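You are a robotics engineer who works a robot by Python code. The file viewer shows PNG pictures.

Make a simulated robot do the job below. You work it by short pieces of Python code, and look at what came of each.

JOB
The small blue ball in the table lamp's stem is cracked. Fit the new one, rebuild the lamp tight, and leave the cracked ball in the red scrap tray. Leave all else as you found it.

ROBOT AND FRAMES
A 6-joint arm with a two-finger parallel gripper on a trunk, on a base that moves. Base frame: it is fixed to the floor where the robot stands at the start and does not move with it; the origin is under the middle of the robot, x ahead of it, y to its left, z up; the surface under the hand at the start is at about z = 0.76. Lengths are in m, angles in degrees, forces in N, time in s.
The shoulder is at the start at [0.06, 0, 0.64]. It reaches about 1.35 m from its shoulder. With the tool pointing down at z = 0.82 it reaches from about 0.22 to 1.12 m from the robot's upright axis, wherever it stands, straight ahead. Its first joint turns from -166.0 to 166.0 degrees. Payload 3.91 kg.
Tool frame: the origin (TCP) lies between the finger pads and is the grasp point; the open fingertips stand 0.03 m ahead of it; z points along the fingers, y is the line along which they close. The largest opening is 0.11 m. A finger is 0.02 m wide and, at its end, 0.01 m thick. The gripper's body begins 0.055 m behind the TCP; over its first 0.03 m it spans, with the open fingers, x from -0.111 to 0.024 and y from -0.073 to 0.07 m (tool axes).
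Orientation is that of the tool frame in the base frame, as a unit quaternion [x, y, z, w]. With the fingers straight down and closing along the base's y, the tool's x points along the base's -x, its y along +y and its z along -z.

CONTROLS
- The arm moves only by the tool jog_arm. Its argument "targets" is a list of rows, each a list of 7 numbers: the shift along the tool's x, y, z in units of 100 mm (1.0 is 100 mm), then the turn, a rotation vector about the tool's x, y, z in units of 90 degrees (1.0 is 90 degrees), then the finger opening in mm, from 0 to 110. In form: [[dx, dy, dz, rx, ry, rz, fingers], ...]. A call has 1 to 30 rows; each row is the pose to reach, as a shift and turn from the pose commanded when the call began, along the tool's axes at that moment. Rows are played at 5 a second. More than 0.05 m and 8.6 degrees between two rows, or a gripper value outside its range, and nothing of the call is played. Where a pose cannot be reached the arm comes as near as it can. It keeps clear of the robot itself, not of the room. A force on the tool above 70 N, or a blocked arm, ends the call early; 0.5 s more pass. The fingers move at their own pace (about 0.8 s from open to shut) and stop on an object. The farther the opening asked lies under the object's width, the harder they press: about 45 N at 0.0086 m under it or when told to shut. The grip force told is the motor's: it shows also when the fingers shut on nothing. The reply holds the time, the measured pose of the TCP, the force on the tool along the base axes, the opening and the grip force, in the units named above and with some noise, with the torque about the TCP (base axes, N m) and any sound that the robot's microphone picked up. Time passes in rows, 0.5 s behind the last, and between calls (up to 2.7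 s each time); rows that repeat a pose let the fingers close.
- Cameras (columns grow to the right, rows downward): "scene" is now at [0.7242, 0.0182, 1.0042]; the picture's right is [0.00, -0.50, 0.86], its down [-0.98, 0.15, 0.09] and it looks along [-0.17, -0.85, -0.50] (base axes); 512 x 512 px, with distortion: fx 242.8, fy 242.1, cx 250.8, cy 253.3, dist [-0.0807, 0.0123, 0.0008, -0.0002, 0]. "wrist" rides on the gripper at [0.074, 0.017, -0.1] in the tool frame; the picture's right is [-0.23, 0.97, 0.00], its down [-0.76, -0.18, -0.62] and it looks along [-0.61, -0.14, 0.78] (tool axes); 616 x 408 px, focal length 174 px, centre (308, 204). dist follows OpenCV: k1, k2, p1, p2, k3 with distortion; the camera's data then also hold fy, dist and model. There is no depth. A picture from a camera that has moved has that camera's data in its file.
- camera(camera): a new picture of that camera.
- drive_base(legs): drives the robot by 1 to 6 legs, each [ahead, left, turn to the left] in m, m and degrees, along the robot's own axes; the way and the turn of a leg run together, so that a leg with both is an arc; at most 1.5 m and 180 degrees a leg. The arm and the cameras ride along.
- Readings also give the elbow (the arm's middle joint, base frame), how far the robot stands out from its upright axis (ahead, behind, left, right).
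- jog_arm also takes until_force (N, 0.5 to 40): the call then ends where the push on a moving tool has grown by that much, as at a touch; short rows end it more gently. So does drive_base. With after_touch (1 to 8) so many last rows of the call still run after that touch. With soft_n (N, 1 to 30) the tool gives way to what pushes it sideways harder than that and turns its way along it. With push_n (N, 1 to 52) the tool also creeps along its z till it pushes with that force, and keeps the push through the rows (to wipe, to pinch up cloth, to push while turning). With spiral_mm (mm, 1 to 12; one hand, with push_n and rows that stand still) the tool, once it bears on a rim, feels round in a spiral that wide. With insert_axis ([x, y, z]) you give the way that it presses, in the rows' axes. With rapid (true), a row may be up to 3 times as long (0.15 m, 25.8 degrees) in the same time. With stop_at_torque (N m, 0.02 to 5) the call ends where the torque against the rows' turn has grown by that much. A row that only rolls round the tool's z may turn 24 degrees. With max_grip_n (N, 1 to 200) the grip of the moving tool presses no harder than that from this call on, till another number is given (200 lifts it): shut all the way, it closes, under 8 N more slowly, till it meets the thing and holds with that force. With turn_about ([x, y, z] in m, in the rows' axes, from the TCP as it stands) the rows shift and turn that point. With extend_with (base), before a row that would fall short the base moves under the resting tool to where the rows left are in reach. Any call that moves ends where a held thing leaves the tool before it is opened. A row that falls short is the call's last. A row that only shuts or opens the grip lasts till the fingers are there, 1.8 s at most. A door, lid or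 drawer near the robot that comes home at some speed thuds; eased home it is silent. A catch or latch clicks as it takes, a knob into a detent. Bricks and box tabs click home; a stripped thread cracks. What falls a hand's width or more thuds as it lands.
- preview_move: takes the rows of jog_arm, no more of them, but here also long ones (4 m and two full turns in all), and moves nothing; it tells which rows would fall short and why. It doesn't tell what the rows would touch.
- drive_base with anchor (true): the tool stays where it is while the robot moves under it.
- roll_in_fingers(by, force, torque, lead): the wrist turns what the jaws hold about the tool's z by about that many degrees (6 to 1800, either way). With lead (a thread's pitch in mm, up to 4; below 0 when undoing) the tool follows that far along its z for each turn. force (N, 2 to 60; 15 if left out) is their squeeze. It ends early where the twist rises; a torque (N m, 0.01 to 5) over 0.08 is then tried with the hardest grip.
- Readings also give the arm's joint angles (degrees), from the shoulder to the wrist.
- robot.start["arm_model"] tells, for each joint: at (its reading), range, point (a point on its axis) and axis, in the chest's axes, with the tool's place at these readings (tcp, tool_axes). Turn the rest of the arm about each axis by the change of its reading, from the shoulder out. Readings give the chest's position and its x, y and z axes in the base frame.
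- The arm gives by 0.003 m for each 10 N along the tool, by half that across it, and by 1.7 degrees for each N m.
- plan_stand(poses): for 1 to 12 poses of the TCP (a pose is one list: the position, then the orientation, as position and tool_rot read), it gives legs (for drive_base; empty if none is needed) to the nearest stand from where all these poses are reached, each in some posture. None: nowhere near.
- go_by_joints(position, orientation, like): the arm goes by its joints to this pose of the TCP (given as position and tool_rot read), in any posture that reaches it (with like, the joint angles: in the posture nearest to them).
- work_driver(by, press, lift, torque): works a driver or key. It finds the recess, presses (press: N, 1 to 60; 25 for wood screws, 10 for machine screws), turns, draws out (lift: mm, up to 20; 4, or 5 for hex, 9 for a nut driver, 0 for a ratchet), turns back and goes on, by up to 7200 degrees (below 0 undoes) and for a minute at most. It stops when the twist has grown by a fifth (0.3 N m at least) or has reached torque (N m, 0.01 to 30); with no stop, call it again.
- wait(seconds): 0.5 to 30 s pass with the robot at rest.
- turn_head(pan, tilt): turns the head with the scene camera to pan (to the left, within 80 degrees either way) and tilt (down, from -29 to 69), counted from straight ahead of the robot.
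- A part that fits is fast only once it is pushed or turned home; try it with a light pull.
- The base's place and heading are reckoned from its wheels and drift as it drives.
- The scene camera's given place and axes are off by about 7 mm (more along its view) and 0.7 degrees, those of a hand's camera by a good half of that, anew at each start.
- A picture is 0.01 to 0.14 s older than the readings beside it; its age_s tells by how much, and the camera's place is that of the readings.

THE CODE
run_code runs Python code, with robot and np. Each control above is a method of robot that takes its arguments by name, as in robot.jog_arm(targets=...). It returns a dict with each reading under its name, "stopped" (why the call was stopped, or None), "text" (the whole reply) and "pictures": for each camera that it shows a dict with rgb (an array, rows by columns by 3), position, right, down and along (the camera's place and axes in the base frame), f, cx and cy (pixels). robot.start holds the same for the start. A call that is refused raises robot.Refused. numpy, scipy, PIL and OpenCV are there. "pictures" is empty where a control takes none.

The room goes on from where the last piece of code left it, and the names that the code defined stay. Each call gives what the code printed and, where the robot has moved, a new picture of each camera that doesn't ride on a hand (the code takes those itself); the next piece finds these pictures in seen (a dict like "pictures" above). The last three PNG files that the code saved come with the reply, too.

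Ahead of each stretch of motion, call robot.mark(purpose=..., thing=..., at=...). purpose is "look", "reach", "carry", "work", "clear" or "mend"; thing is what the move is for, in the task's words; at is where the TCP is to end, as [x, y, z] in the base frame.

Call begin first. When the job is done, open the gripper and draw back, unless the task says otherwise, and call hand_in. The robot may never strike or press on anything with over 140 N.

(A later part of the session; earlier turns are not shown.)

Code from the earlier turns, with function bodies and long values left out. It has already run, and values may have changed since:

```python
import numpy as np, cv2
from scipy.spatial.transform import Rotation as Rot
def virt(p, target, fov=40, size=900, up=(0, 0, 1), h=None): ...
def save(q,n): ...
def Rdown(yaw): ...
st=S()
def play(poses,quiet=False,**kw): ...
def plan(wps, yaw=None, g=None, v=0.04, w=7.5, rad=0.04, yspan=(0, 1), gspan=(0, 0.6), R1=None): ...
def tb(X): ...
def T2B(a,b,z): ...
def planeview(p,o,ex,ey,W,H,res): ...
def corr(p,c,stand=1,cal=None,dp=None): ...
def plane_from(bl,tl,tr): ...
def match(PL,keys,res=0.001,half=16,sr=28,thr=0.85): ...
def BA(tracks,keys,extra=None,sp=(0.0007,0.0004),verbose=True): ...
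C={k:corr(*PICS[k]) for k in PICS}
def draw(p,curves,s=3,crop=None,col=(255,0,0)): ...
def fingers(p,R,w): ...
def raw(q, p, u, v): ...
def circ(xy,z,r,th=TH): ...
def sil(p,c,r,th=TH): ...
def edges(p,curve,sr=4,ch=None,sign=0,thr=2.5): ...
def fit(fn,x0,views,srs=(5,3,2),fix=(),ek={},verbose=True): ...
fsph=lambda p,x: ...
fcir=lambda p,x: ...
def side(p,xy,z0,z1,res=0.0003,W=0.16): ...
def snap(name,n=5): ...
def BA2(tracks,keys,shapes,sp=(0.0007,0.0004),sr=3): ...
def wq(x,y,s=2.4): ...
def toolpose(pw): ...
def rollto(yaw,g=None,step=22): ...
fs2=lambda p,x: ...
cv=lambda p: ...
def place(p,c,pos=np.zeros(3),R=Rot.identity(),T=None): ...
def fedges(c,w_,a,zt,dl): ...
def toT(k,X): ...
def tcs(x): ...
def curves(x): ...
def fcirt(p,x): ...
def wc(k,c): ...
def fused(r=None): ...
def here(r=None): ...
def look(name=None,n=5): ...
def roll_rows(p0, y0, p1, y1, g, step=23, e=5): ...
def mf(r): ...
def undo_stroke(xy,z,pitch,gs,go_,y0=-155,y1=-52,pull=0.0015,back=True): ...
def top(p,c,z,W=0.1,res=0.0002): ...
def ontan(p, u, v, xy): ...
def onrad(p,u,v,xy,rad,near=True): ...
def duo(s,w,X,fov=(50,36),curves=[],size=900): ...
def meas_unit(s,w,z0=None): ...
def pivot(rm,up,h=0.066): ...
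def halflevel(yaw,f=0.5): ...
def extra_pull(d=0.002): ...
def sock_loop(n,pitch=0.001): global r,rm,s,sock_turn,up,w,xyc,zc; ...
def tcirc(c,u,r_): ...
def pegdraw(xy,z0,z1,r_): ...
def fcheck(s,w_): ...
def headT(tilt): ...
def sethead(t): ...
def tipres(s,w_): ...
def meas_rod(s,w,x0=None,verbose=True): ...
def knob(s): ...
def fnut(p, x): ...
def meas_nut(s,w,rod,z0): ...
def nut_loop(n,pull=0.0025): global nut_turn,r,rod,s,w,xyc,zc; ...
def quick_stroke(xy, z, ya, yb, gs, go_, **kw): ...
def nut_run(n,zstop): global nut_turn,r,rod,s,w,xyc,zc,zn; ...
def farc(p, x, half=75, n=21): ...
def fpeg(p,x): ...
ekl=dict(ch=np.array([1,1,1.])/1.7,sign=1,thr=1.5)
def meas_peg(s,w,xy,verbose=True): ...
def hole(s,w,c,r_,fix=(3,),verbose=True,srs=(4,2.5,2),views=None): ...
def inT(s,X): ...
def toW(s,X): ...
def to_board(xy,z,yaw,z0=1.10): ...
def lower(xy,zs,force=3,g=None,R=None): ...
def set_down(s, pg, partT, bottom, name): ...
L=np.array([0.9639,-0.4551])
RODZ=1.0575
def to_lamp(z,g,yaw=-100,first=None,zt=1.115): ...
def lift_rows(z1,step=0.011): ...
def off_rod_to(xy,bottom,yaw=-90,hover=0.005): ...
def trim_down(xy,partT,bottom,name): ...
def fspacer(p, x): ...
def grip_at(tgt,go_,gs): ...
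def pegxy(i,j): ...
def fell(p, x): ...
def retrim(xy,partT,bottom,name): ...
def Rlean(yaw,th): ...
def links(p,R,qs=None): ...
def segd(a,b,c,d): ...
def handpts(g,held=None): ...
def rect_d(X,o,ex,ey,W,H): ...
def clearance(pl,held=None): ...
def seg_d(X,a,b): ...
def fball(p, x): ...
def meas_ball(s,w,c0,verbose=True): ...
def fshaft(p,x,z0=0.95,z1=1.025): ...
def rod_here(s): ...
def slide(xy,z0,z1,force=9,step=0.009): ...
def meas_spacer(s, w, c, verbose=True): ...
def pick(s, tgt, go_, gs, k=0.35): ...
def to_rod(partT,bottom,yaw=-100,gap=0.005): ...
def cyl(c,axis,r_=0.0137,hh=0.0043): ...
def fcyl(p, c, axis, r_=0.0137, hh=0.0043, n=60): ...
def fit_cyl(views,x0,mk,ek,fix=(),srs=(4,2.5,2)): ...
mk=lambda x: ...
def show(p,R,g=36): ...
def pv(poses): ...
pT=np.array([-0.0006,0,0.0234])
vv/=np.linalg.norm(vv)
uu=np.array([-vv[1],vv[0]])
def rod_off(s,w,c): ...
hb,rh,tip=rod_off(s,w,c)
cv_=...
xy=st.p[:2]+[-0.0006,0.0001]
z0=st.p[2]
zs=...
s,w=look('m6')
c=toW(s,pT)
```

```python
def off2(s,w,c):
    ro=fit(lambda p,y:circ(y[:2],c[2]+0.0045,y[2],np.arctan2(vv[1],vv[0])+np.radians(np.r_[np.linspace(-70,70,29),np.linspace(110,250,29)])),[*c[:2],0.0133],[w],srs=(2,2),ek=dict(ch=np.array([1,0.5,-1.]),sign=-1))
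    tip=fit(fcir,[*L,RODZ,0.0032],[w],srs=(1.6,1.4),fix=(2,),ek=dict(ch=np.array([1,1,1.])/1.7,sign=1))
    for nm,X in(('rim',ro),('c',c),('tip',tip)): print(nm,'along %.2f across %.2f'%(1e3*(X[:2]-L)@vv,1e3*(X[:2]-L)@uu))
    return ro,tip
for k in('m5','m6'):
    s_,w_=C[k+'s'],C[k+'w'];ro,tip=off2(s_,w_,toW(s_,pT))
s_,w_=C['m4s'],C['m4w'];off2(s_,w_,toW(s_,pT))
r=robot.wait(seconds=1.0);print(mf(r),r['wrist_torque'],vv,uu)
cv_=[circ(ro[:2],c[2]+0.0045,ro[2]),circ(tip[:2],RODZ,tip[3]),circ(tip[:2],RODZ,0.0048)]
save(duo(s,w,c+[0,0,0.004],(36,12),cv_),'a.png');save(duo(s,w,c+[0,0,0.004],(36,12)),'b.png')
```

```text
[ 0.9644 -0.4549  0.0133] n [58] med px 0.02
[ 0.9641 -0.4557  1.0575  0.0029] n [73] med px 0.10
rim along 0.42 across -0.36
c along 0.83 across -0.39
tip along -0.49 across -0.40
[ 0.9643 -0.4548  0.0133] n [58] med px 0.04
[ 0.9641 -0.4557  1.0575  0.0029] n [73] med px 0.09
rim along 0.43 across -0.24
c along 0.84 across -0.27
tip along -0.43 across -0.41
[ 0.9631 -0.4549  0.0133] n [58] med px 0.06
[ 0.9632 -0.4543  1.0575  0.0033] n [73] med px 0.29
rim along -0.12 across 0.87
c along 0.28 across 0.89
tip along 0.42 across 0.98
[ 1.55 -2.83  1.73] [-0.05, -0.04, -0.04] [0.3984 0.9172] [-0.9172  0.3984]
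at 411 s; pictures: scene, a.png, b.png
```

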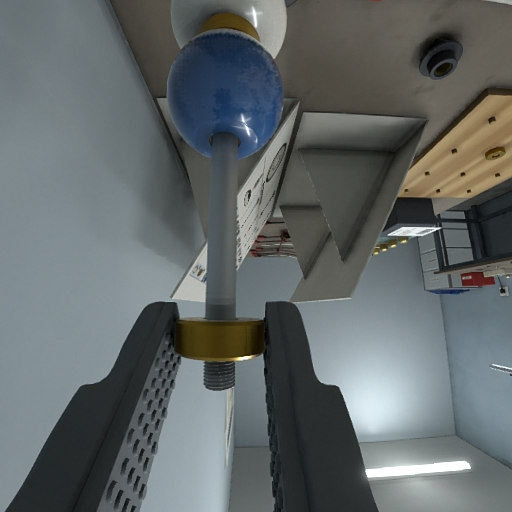

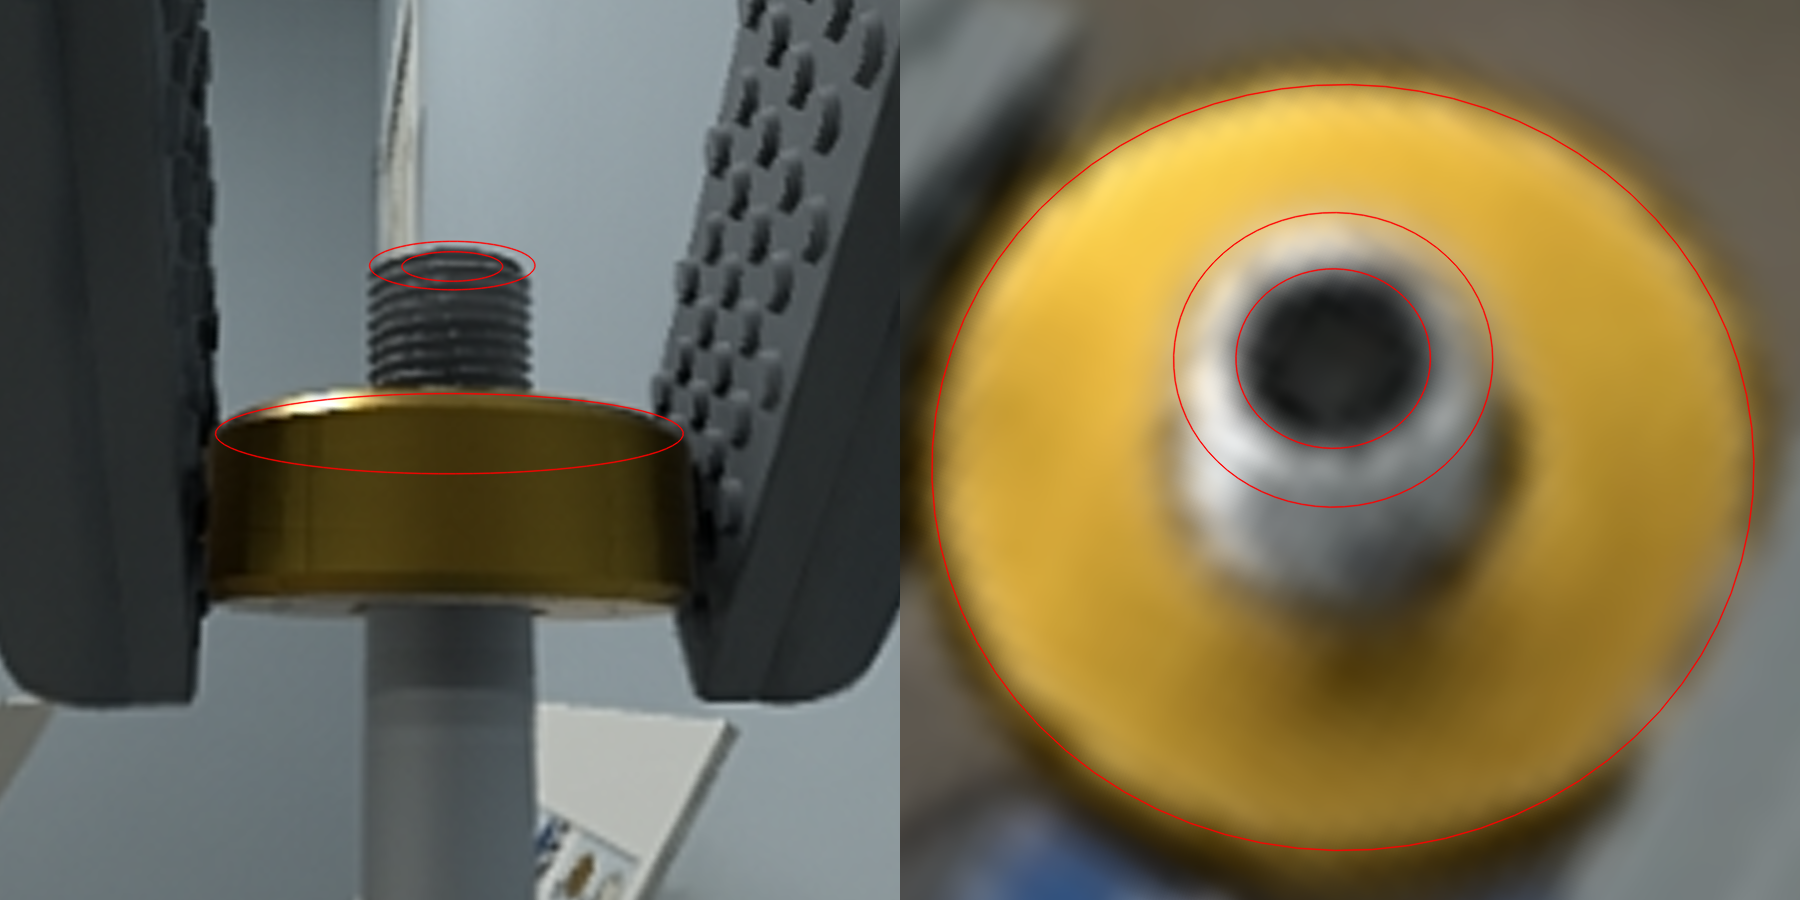

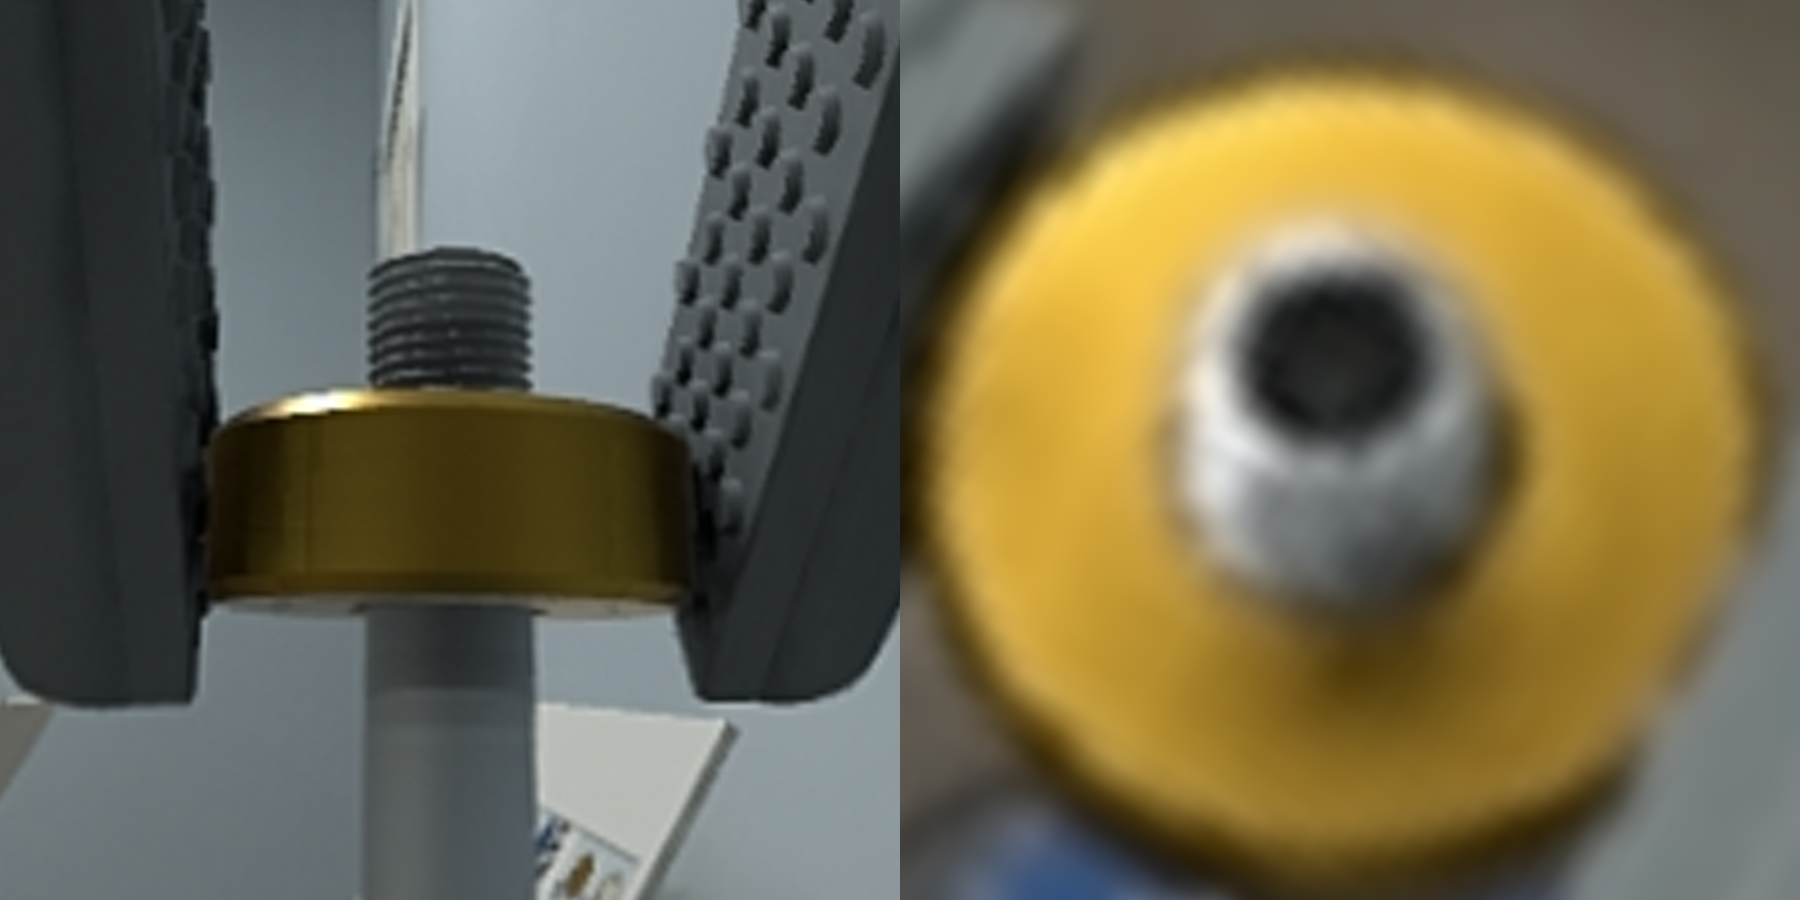

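```python
F=mf(r);st.last=r;here();s,w=look('m7');ro,tip=off2(s,w,toW(s,pT))
d=(tip[:2]-ro[:2])*0.8+F[:2]*0.00013;print(d)
xy=st.p[:2]+d;z0=st.p[2]
zs=[z0+0.0012,z0+0.0008,z0-0.0012,z0-0.004,z0-0.008,z0-0.013]+list(np.linspace(z0-0.013,1.006,6)[1:])+[1.003,1.001,1.0003]
r=lower(xy,zs,force=9)
s,w=look('m8');print(s['tool'][0]-st.p)
c=toW(s,pT);print(c,c[:2]-L)
save(duo(s,w,c-[0,0,0.005],(60,36)),'b.png')
```

```text
[ 0.9636 -0.4546  0.0133] n [58] med px 0.10
[ 0.9636 -0.4556  1.0575  0.0029] n [73] med px 0.08
rim along 0.38 across 0.46
c along 0.75 across 0.43
tip along -0.53 across 0.08
[ 0.0002 -0.0012]
t 412.3 p [0.9593, -0.4715, 1.0573] yaw -106.4 z [ 0.225  0.735 -0.64 ] F [0.1, -0.6, 0.4] T [-0.01, 0.03, 0.0] w 0.0265 43.9 q [12.3, 21.5, 0.0, 71.4, 49.1, 98.2, 78.5] stop stopped in row 6: the force on the tool changed by as much as was asked; the commanded pose now lies on the row's line, as far along as the tool got ["joints allow a turn about the tool's z of: [90.0, -250.0]", "stopped in row 6: the force on the tool changed by as much as was asked; the commanded pose now lies on the row's line, as far along as the tool got"]
[ 0.     -0.0001  0.0002]
[ 0.9645 -0.4547  1.0421] [0.0006 0.0004]
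at 412 s; pictures: scene, b.png
```

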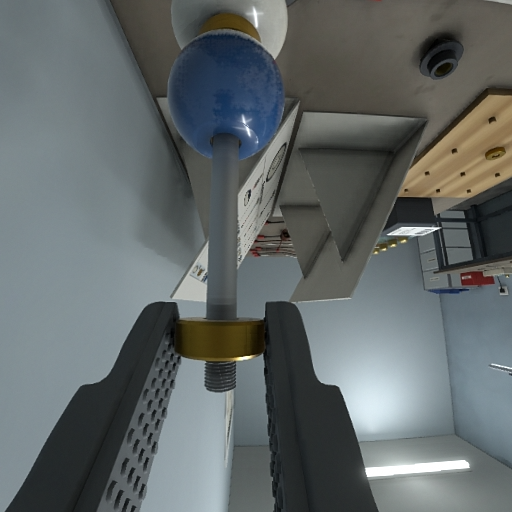

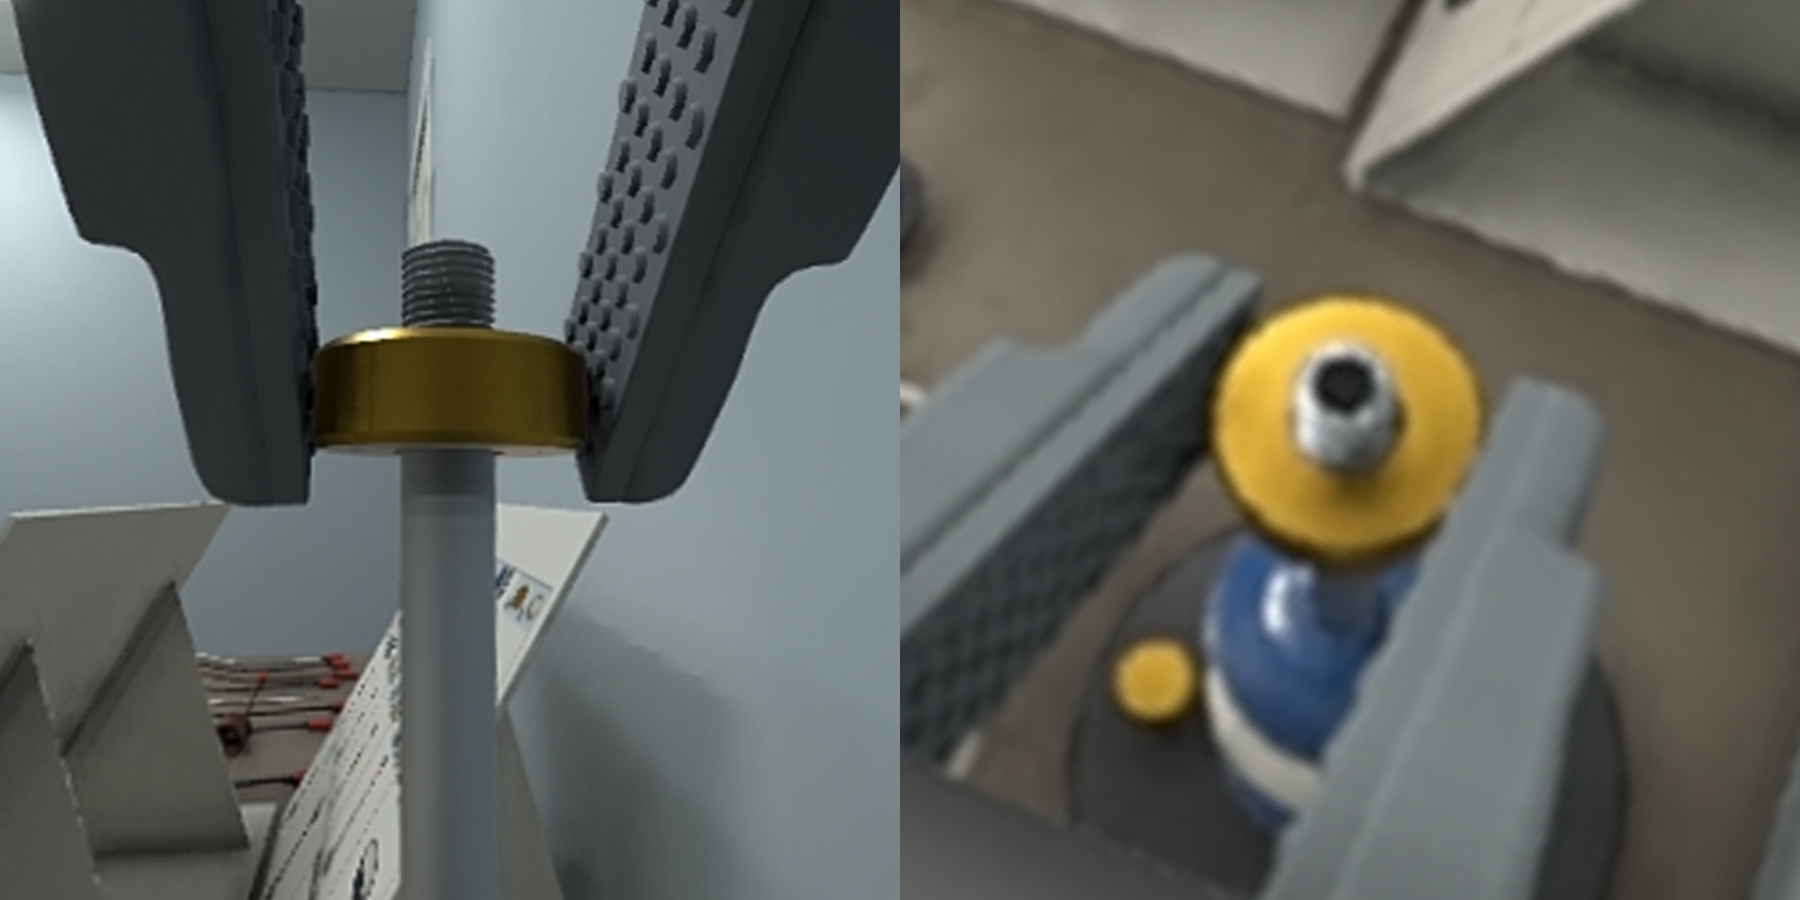

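```python
ims=[]
for k in('m3','m4','m5','m8'):
    p=C[k+'s'];ims.append(cv2.resize(p['rgb'][290:400,160:280],None,fx=7,fy=7,interpolation=cv2.INTER_CUBIC))
im=np.vstack([np.hstack(ims[:2]),np.hstack(ims[2:])]);save(np.clip((im/255.)**0.7*255,0,255).astype(np.uint8),'a.png')
off2(s,w,c)
print(C['m8s']['position'],c)
```

```text
[ 0.9643 -0.4551  0.0133] n [58] med px 0.05
[ 0.964  -0.4559  1.0575  0.0029] n [73] med px 0.06
rim along 0.19 across -0.36
c along 0.58 across -0.40
tip along -0.70 across -0.45
[ 0.9334 -0.5274  1.0329] [ 0.9645 -0.4547  1.0421]
at 412 s; pictures: a.png
```

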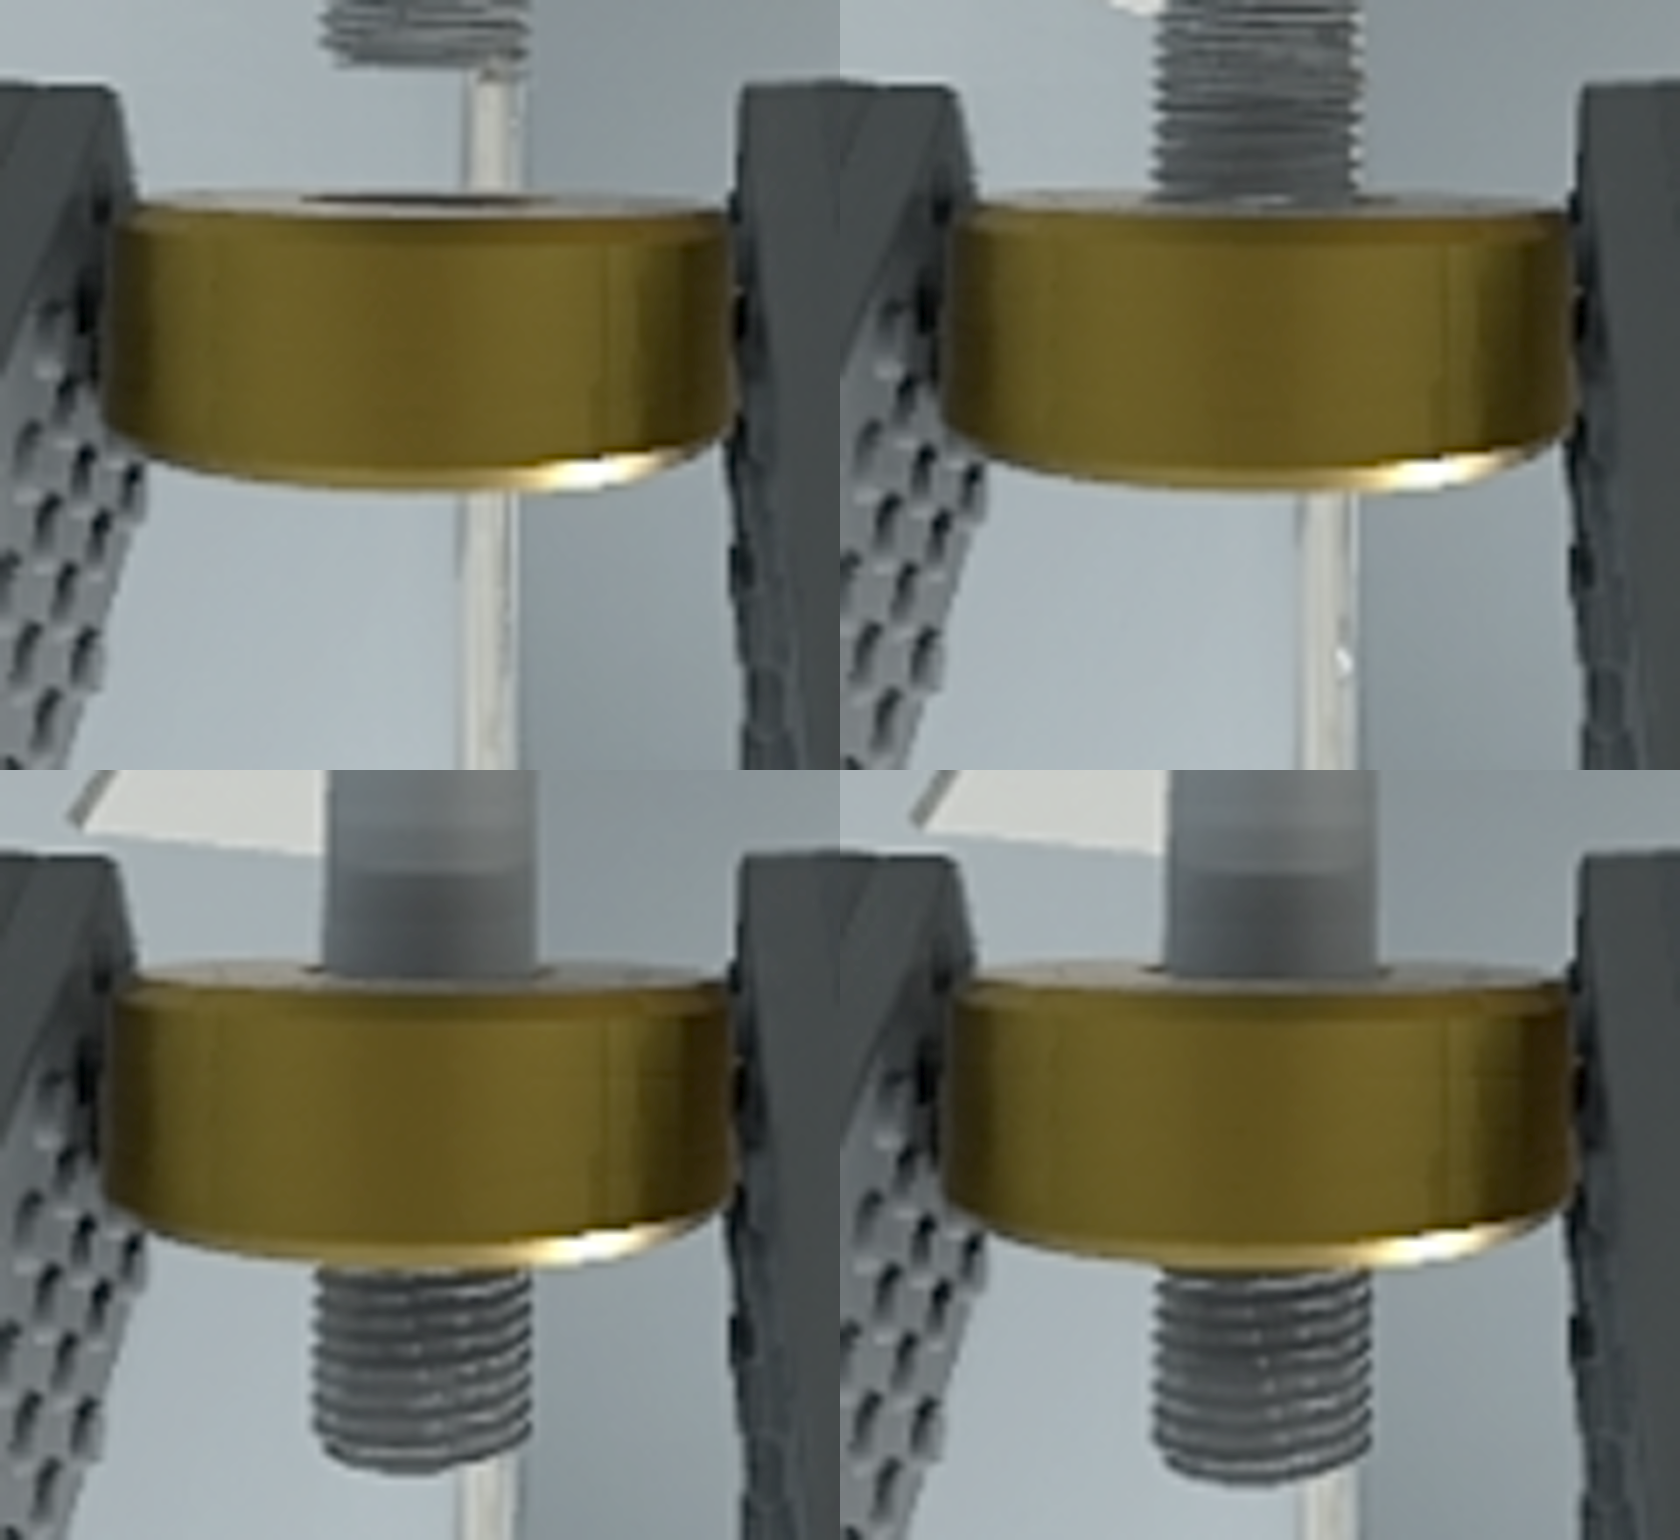

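```python
r=robot.wait(seconds=1.0);st.last=r;F=mf(r);print(F,'along',F[:2]@vv,'across',F[:2]@uu,r['position'])
s,w=look('m9');c=toW(s,pT);ro,tip=off2(s,w,c)
cv_=[circ(ro[:2],c[2]+0.005,0.0057),circ(tip[:2],RODZ,tip[3]),circ(tip[:2],c[2]+0.005,0.0048)]
q=virt(w,c+[0,0,0.006],8,900);save(np.hstack([draw(q,cv_,1),q['rgb']]),'a.png')
```

```text
[-0.31 -0.27 -0.71] along -0.3711466412116189 across 0.17677717815751523 [0.9594, -0.4715, 1.0573]
[ 0.9644 -0.4551  0.0133] n [58] med px 0.06
[ 0.964  -0.456   1.0575  0.0029] n [73] med px 0.05
rim along 0.17 across -0.42
c along 0.57 across -0.44
tip along -0.76 across -0.40
at 413 s; pictures: scene, a.png
```

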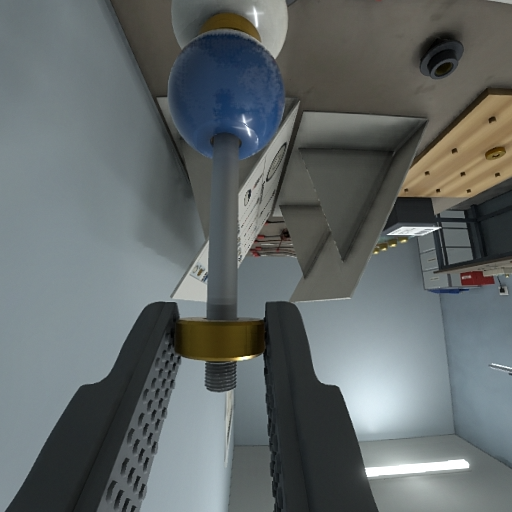

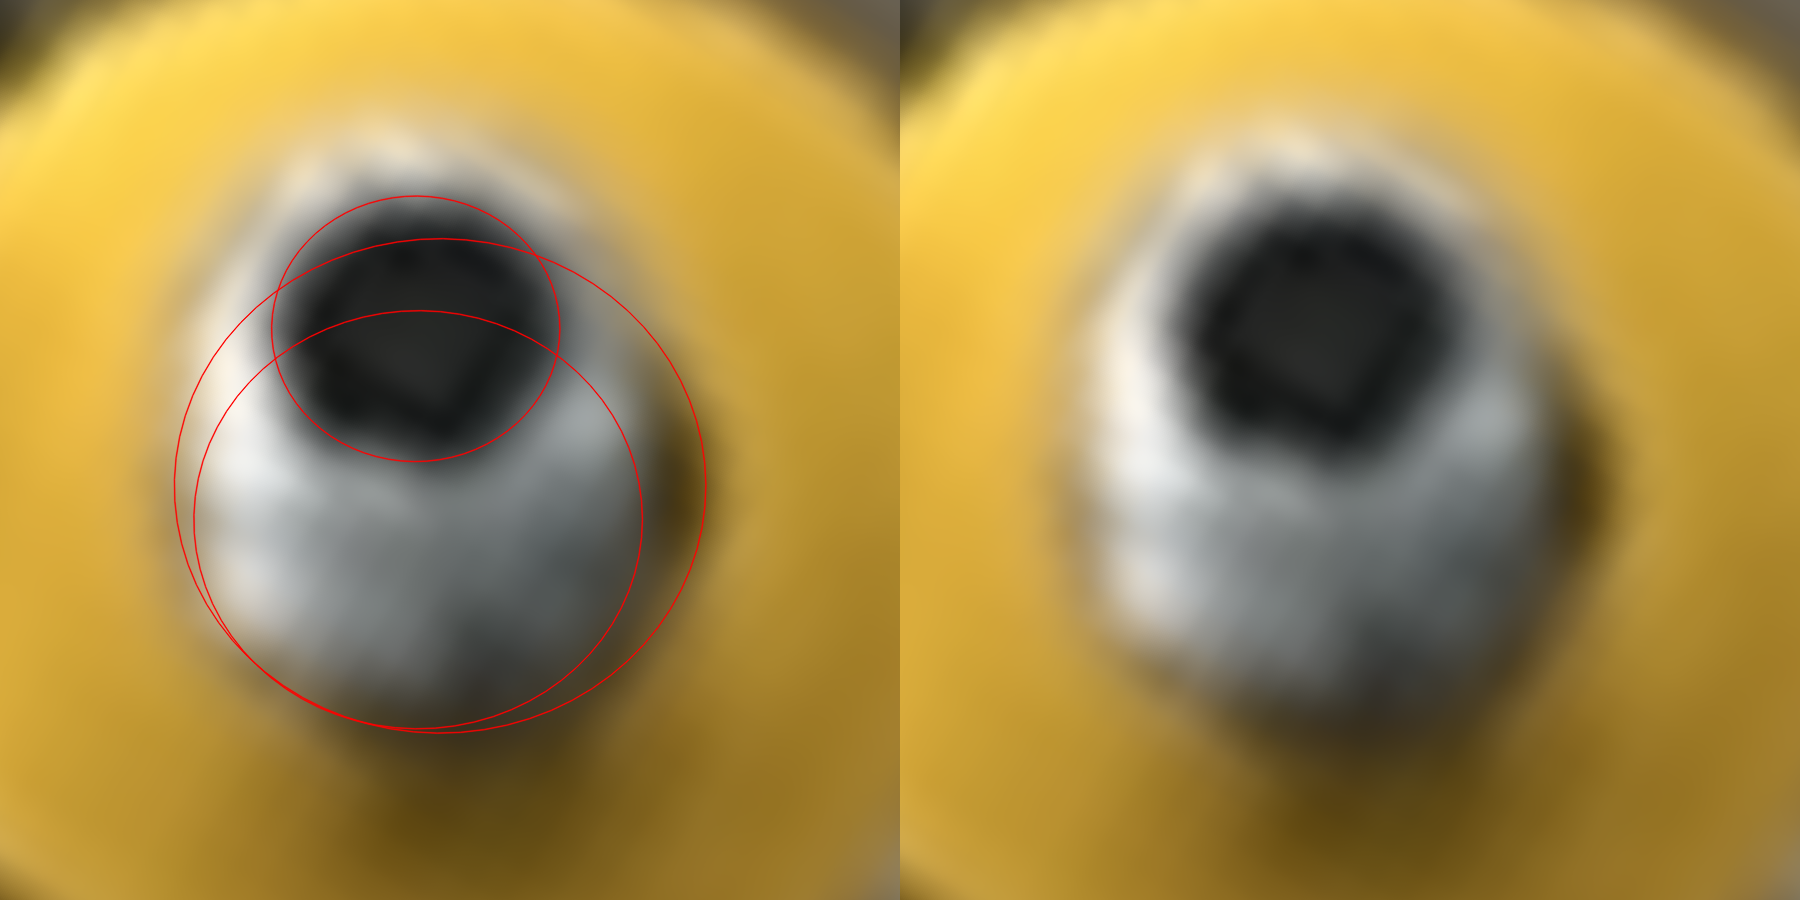

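```python
here();R2=st.R*Rot.from_euler('y',1.0,degrees=True)
p1=st.p+st.R.apply(pT)-R2.apply(pT);xy=p1[:2]-vv*0.00085;z0=p1[2]
zs=[z0+0.0015,z0+0.0015,z0+0.001,z0-0.0008,z0-0.003,z0-0.007,z0-0.012]+list(np.linspace(z0-0.012,1.006,6)[1:])+[1.003,1.001,1.0003]
r=lower(xy,zs,force=9,R=R2)
s,w=look('m10');print(s['tool'][0]-st.p)
c=toW(s,pT);print(c,c[:2]-L)
save(duo(s,w,c-[0,0,0.005],(60,36)),'b.png')
```

```text
t 417.3 p [0.9589, -0.4737, 1.0006] yaw -106.4 z [ 0.226  0.746 -0.626] F [0.9, 0.7, 0.4] T [0.01, 0.01, 0.0] w 0.0265 44.5 q [12.6, 21.7, 0.0, 77.4, 49.5, 94.6, 73.8] stop None ["joints allow a turn about the tool's z of: [90.0, -240.0]"]
[-0.0007 -0.0004  0.0004]
[ 0.9635 -0.4559  0.9856] [-0.0004 -0.0008]
at 417 s; pictures: scene, b.png
```

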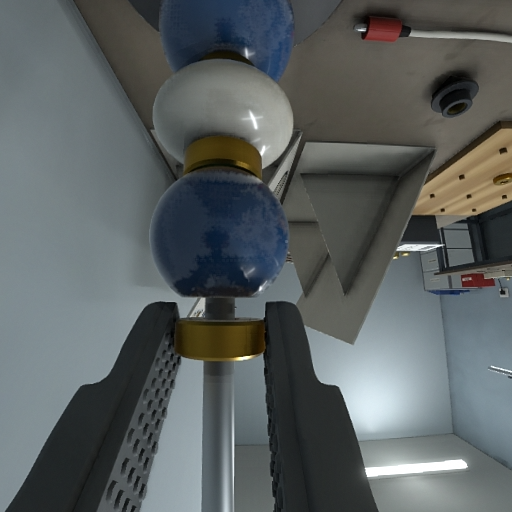

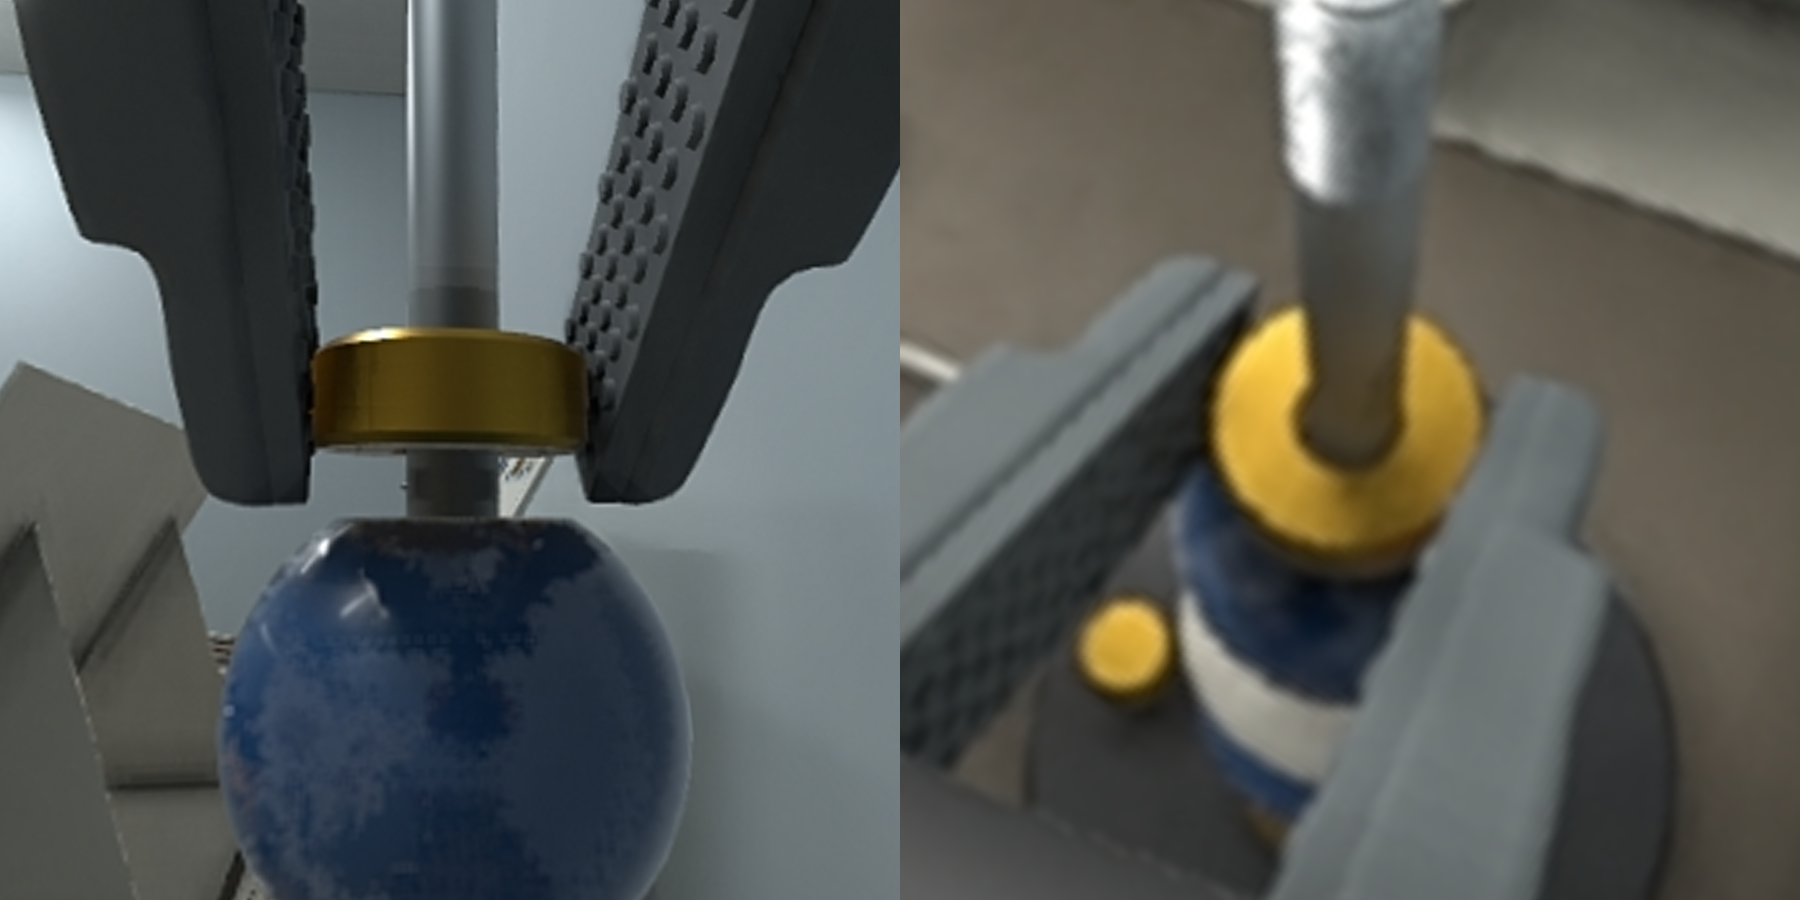

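```python
p0=st.p-[0,0,0.0025]
r=play([(p0,st.R,st.g),(p0,st.R,st.g),(p0,st.R,36),(p0,st.R,36)])
s,w=look('m11',3);save(duo(s,w,np.r_[L,0.975],(60,36)),'b.png')
D=np.array([0.5955,-0.1514]);tD=np.r_[D,0.7828+0.0208]
pl=plan([st.p+np.r_[-vv*0.012,0.125],T2B(0.38,-0.05,1.12),np.r_[D,0.93],tD+[0,0,0.02]],yaw=-90,g=48,v=0.04,rad=[0.035,0.1,0.06],yspan=(0.15,0.8),gspan=(0.3,0.7))+[(tD+[0,0,dz],Rdown(-90),48) for dz in(0.016,0.014)]
print(len(pl),pv(pl),clearance(pl))
for p,R,g in pl[:8]:
    X=p+R.apply(handpts(g)[:4]);print(np.round(p,3),'tips z %.3f'%X[:,2].min(),'rod y in tool %.4f'%(R.inv().apply(np.r_[L,RODZ]-p)[1]))
```

```text
t 418.1 p [0.958, -0.4721, 0.9975] yaw -106.7 z [ 0.23   0.746 -0.625] F [-0.4, 0.3, 1.0] T [-0.02, 0.01, 0.01] w 0.0356 0.0 q [12.6, 21.7, 0.0, 77.6, 49.5, 94.5, 73.6] stop None ['mean force: [0.28, -0.15, 0.26]', "joints allow a turn about the tool's z of: [90.0, -240.0]"]
24 every row is in reach {'back': 0.05, 'right': 0.461, 'fair': 0.067, 'mailer': 0.122, 'sheet': 0.176}
[ 0.958 -0.474  1.01 ] tips z 0.984 rod y in tool 0.0001
[ 0.957 -0.476  1.036] tips z 1.009 rod y in tool 0.0002
[ 0.956 -0.479  1.074] tips z 1.047 rod y in tool 0.0004
[ 0.95  -0.478  1.111] tips z 1.084 rod y in tool 0.0058
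[ 0.926 -0.454  1.122] tips z 1.094 rod y in tool 0.0360
[ 0.899 -0.427  1.122] tips z 1.093 rod y in tool 0.0682
[ 0.873 -0.4    1.122] tips z 1.091 rod y in tool 0.0995
[ 0.846 -0.372  1.121] tips z 1.090 rod y in tool 0.1300
at 418 s; pictures: scene, b.png
```

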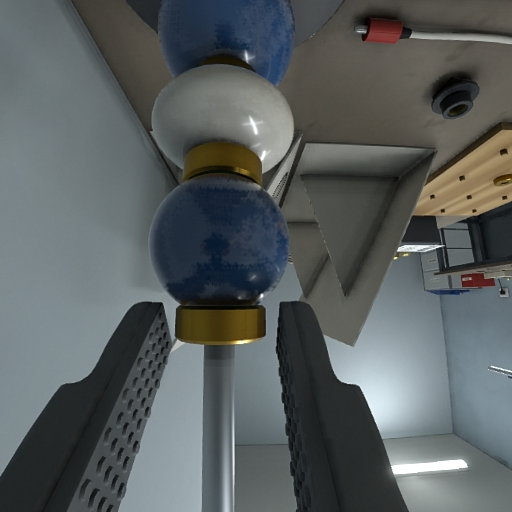

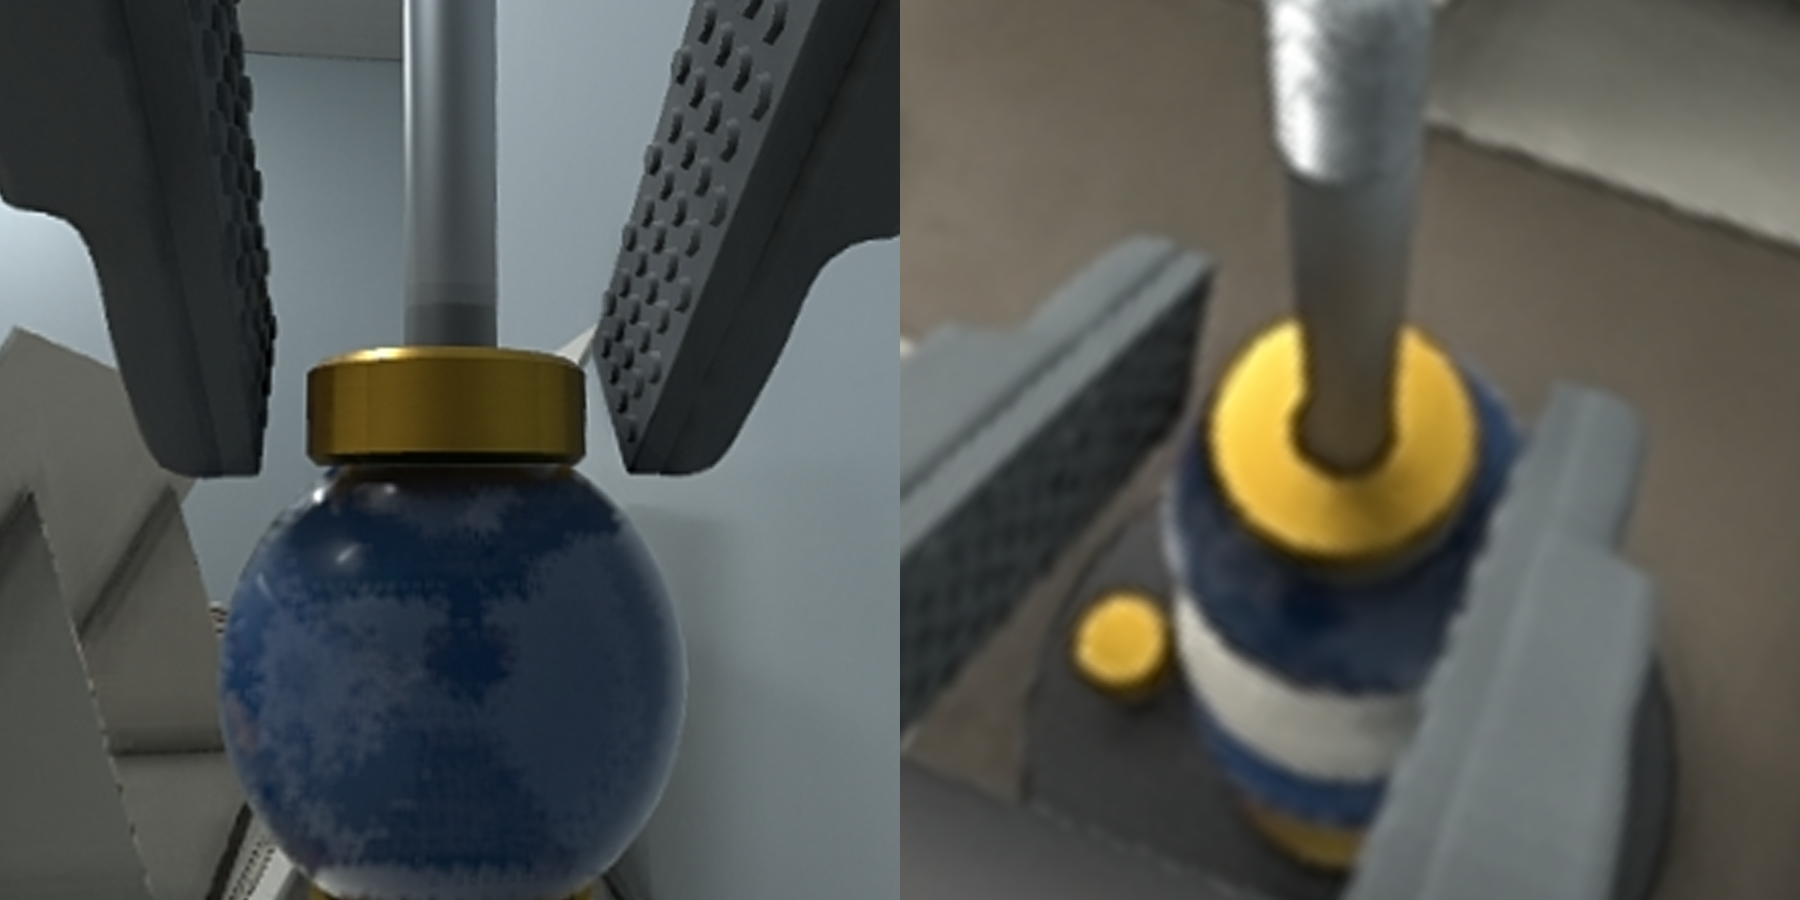

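```python
robot.mark(purpose='reach',thing='white disc of the lamp stem',at=[float(v) for v in tD])
r=play(pl)
s,w=look('d1');print(s['tool'][0]-st.p)
hd=hole(s,w,[*D,0.7931],0.0059)
xe=fit(fell,[*hd[:2],0.7828,0.0189,0.0115],[s,w],srs=(3,2),fix=(3,4))
save(duo(s,w,np.r_[D,0.785],(50,36),[circ(hd[:2],hd[2],hd[3])]),'a.png')
```

```text
t 423.7 p [0.5952, -0.1511, 0.8194] yaw -89.9 z [-0.007 -0.001 -1.   ] F [-0.1, 0.0, 0.6] T [-0.02, -0.01, 0.01] w 0.0474 0.0 q [-26.8, -16.6, 0.0, 132.3, -0.1, 64.5, 98.7] stop None ["joints allow a turn about the tool's z of: [70.0, -270.0]"]
[-0.001 -0.     0.002]
[ 0.5952 -0.1507  0.7927  0.0059] n [73, 73] med px 0.43
[ 0.5952 -0.1511  0.7838  0.0189  0.0115] n [73, 73] med px 0.21
at 424 s; pictures: scene, a.png
```

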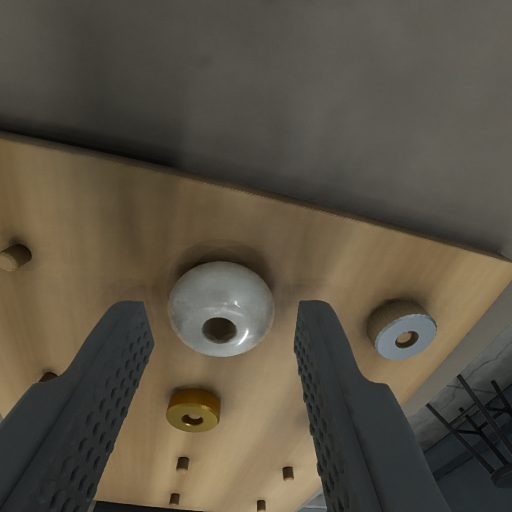

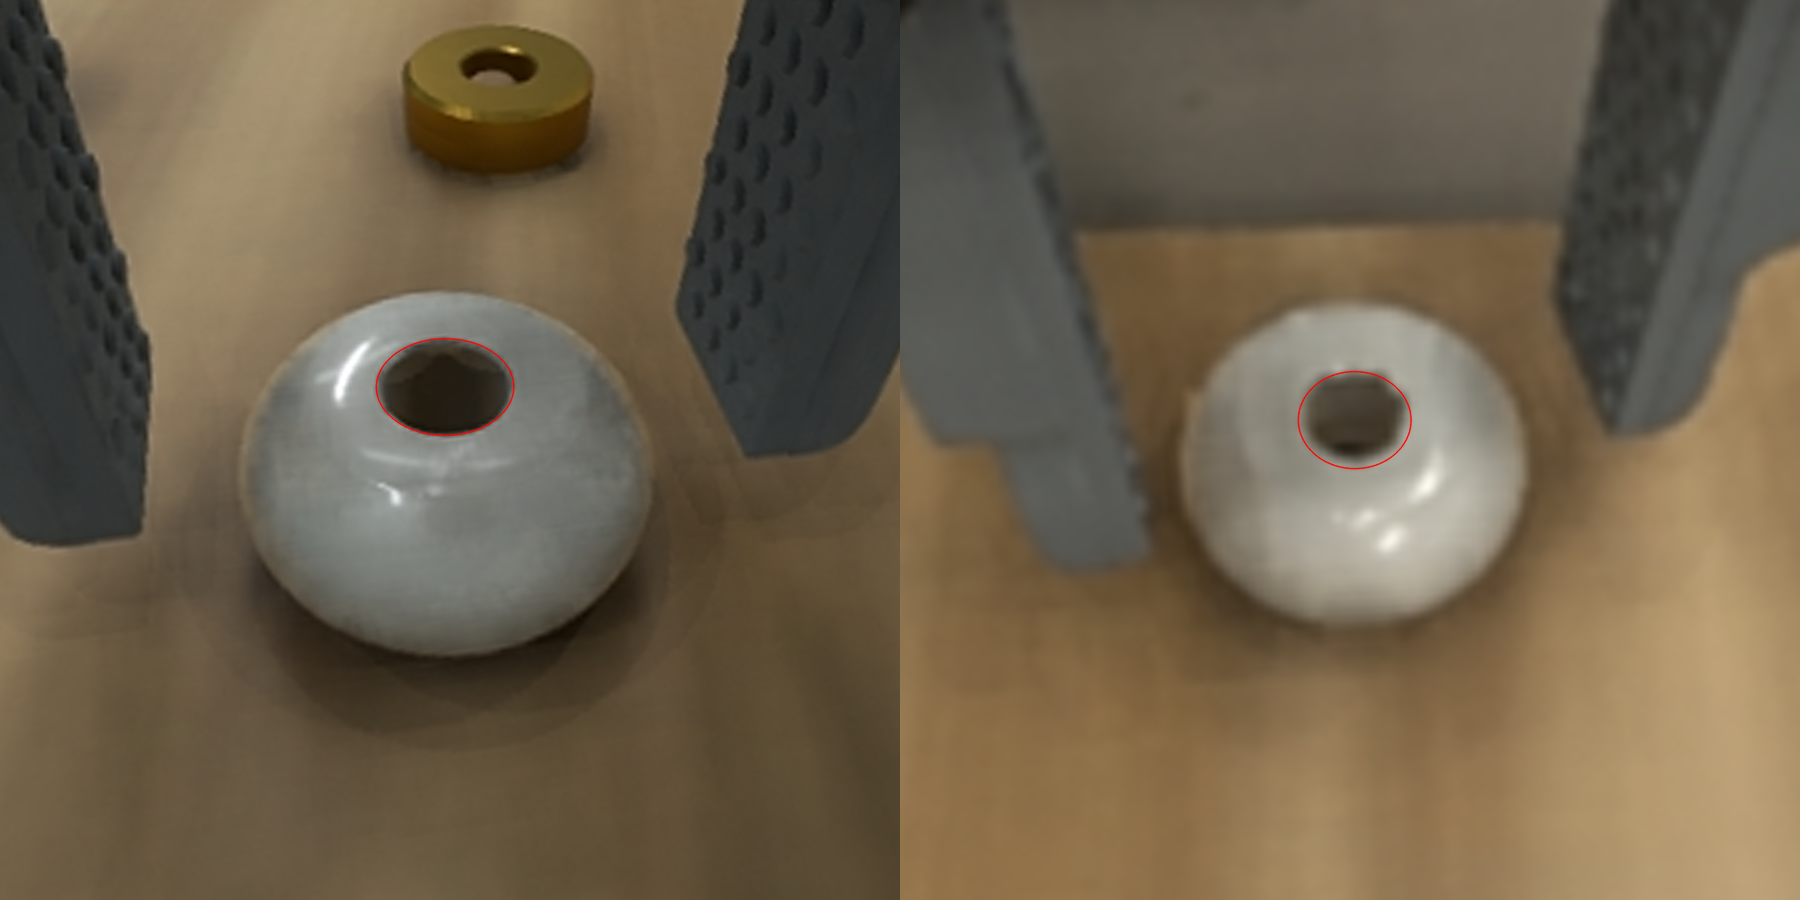

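```python
tg=np.r_[0.5952,-0.1510,0.8036]
r=pick(s,tg,48,31)
s,w=look('d2');print(s['tool'][0]-tg)
hd=hole(s,w,[*tg[:2],0.7929],0.0057,fix=());print(inT(s,hd[:3]))
hs=hole(s,w,[*tg[:2],0.7929],0.0057,fix=(2,),views=[s]);print(inT(s,hs[:3]))
save(duo(s,w,np.r_[D,0.785],(50,36),[circ(hd[:2],hd[2],hd[3])]),'a.png')
```

```text
t 425.3 p [0.5957, -0.1527, 0.8029] yaw -90.0 z [-0.007 -0.001 -1.   ] F [-0.2, -0.7, 0.1] T [0.0, -0.01, -0.02] w 0.0363 25.5 q [-26.6, -15.8, 0.0, 133.6, -0.1, 62.6, 98.5] stop None ['mean force: [0.08, -0.24, 0.07]', "joints allow a turn about the tool's z of: [70.0, -270.0]"]
[ 0.0001 -0.0013 -0.0005]
[ 0.5951 -0.1512  0.793   0.0058] n [73, 73] med px 0.21
[ 0.0011 -0.0002  0.0101]
[ 0.5952 -0.151   0.7929  0.0059] n [73] med px 0.12
[ 0.0013 -0.0001  0.0102]
at 425 s; pictures: scene, a.png
```

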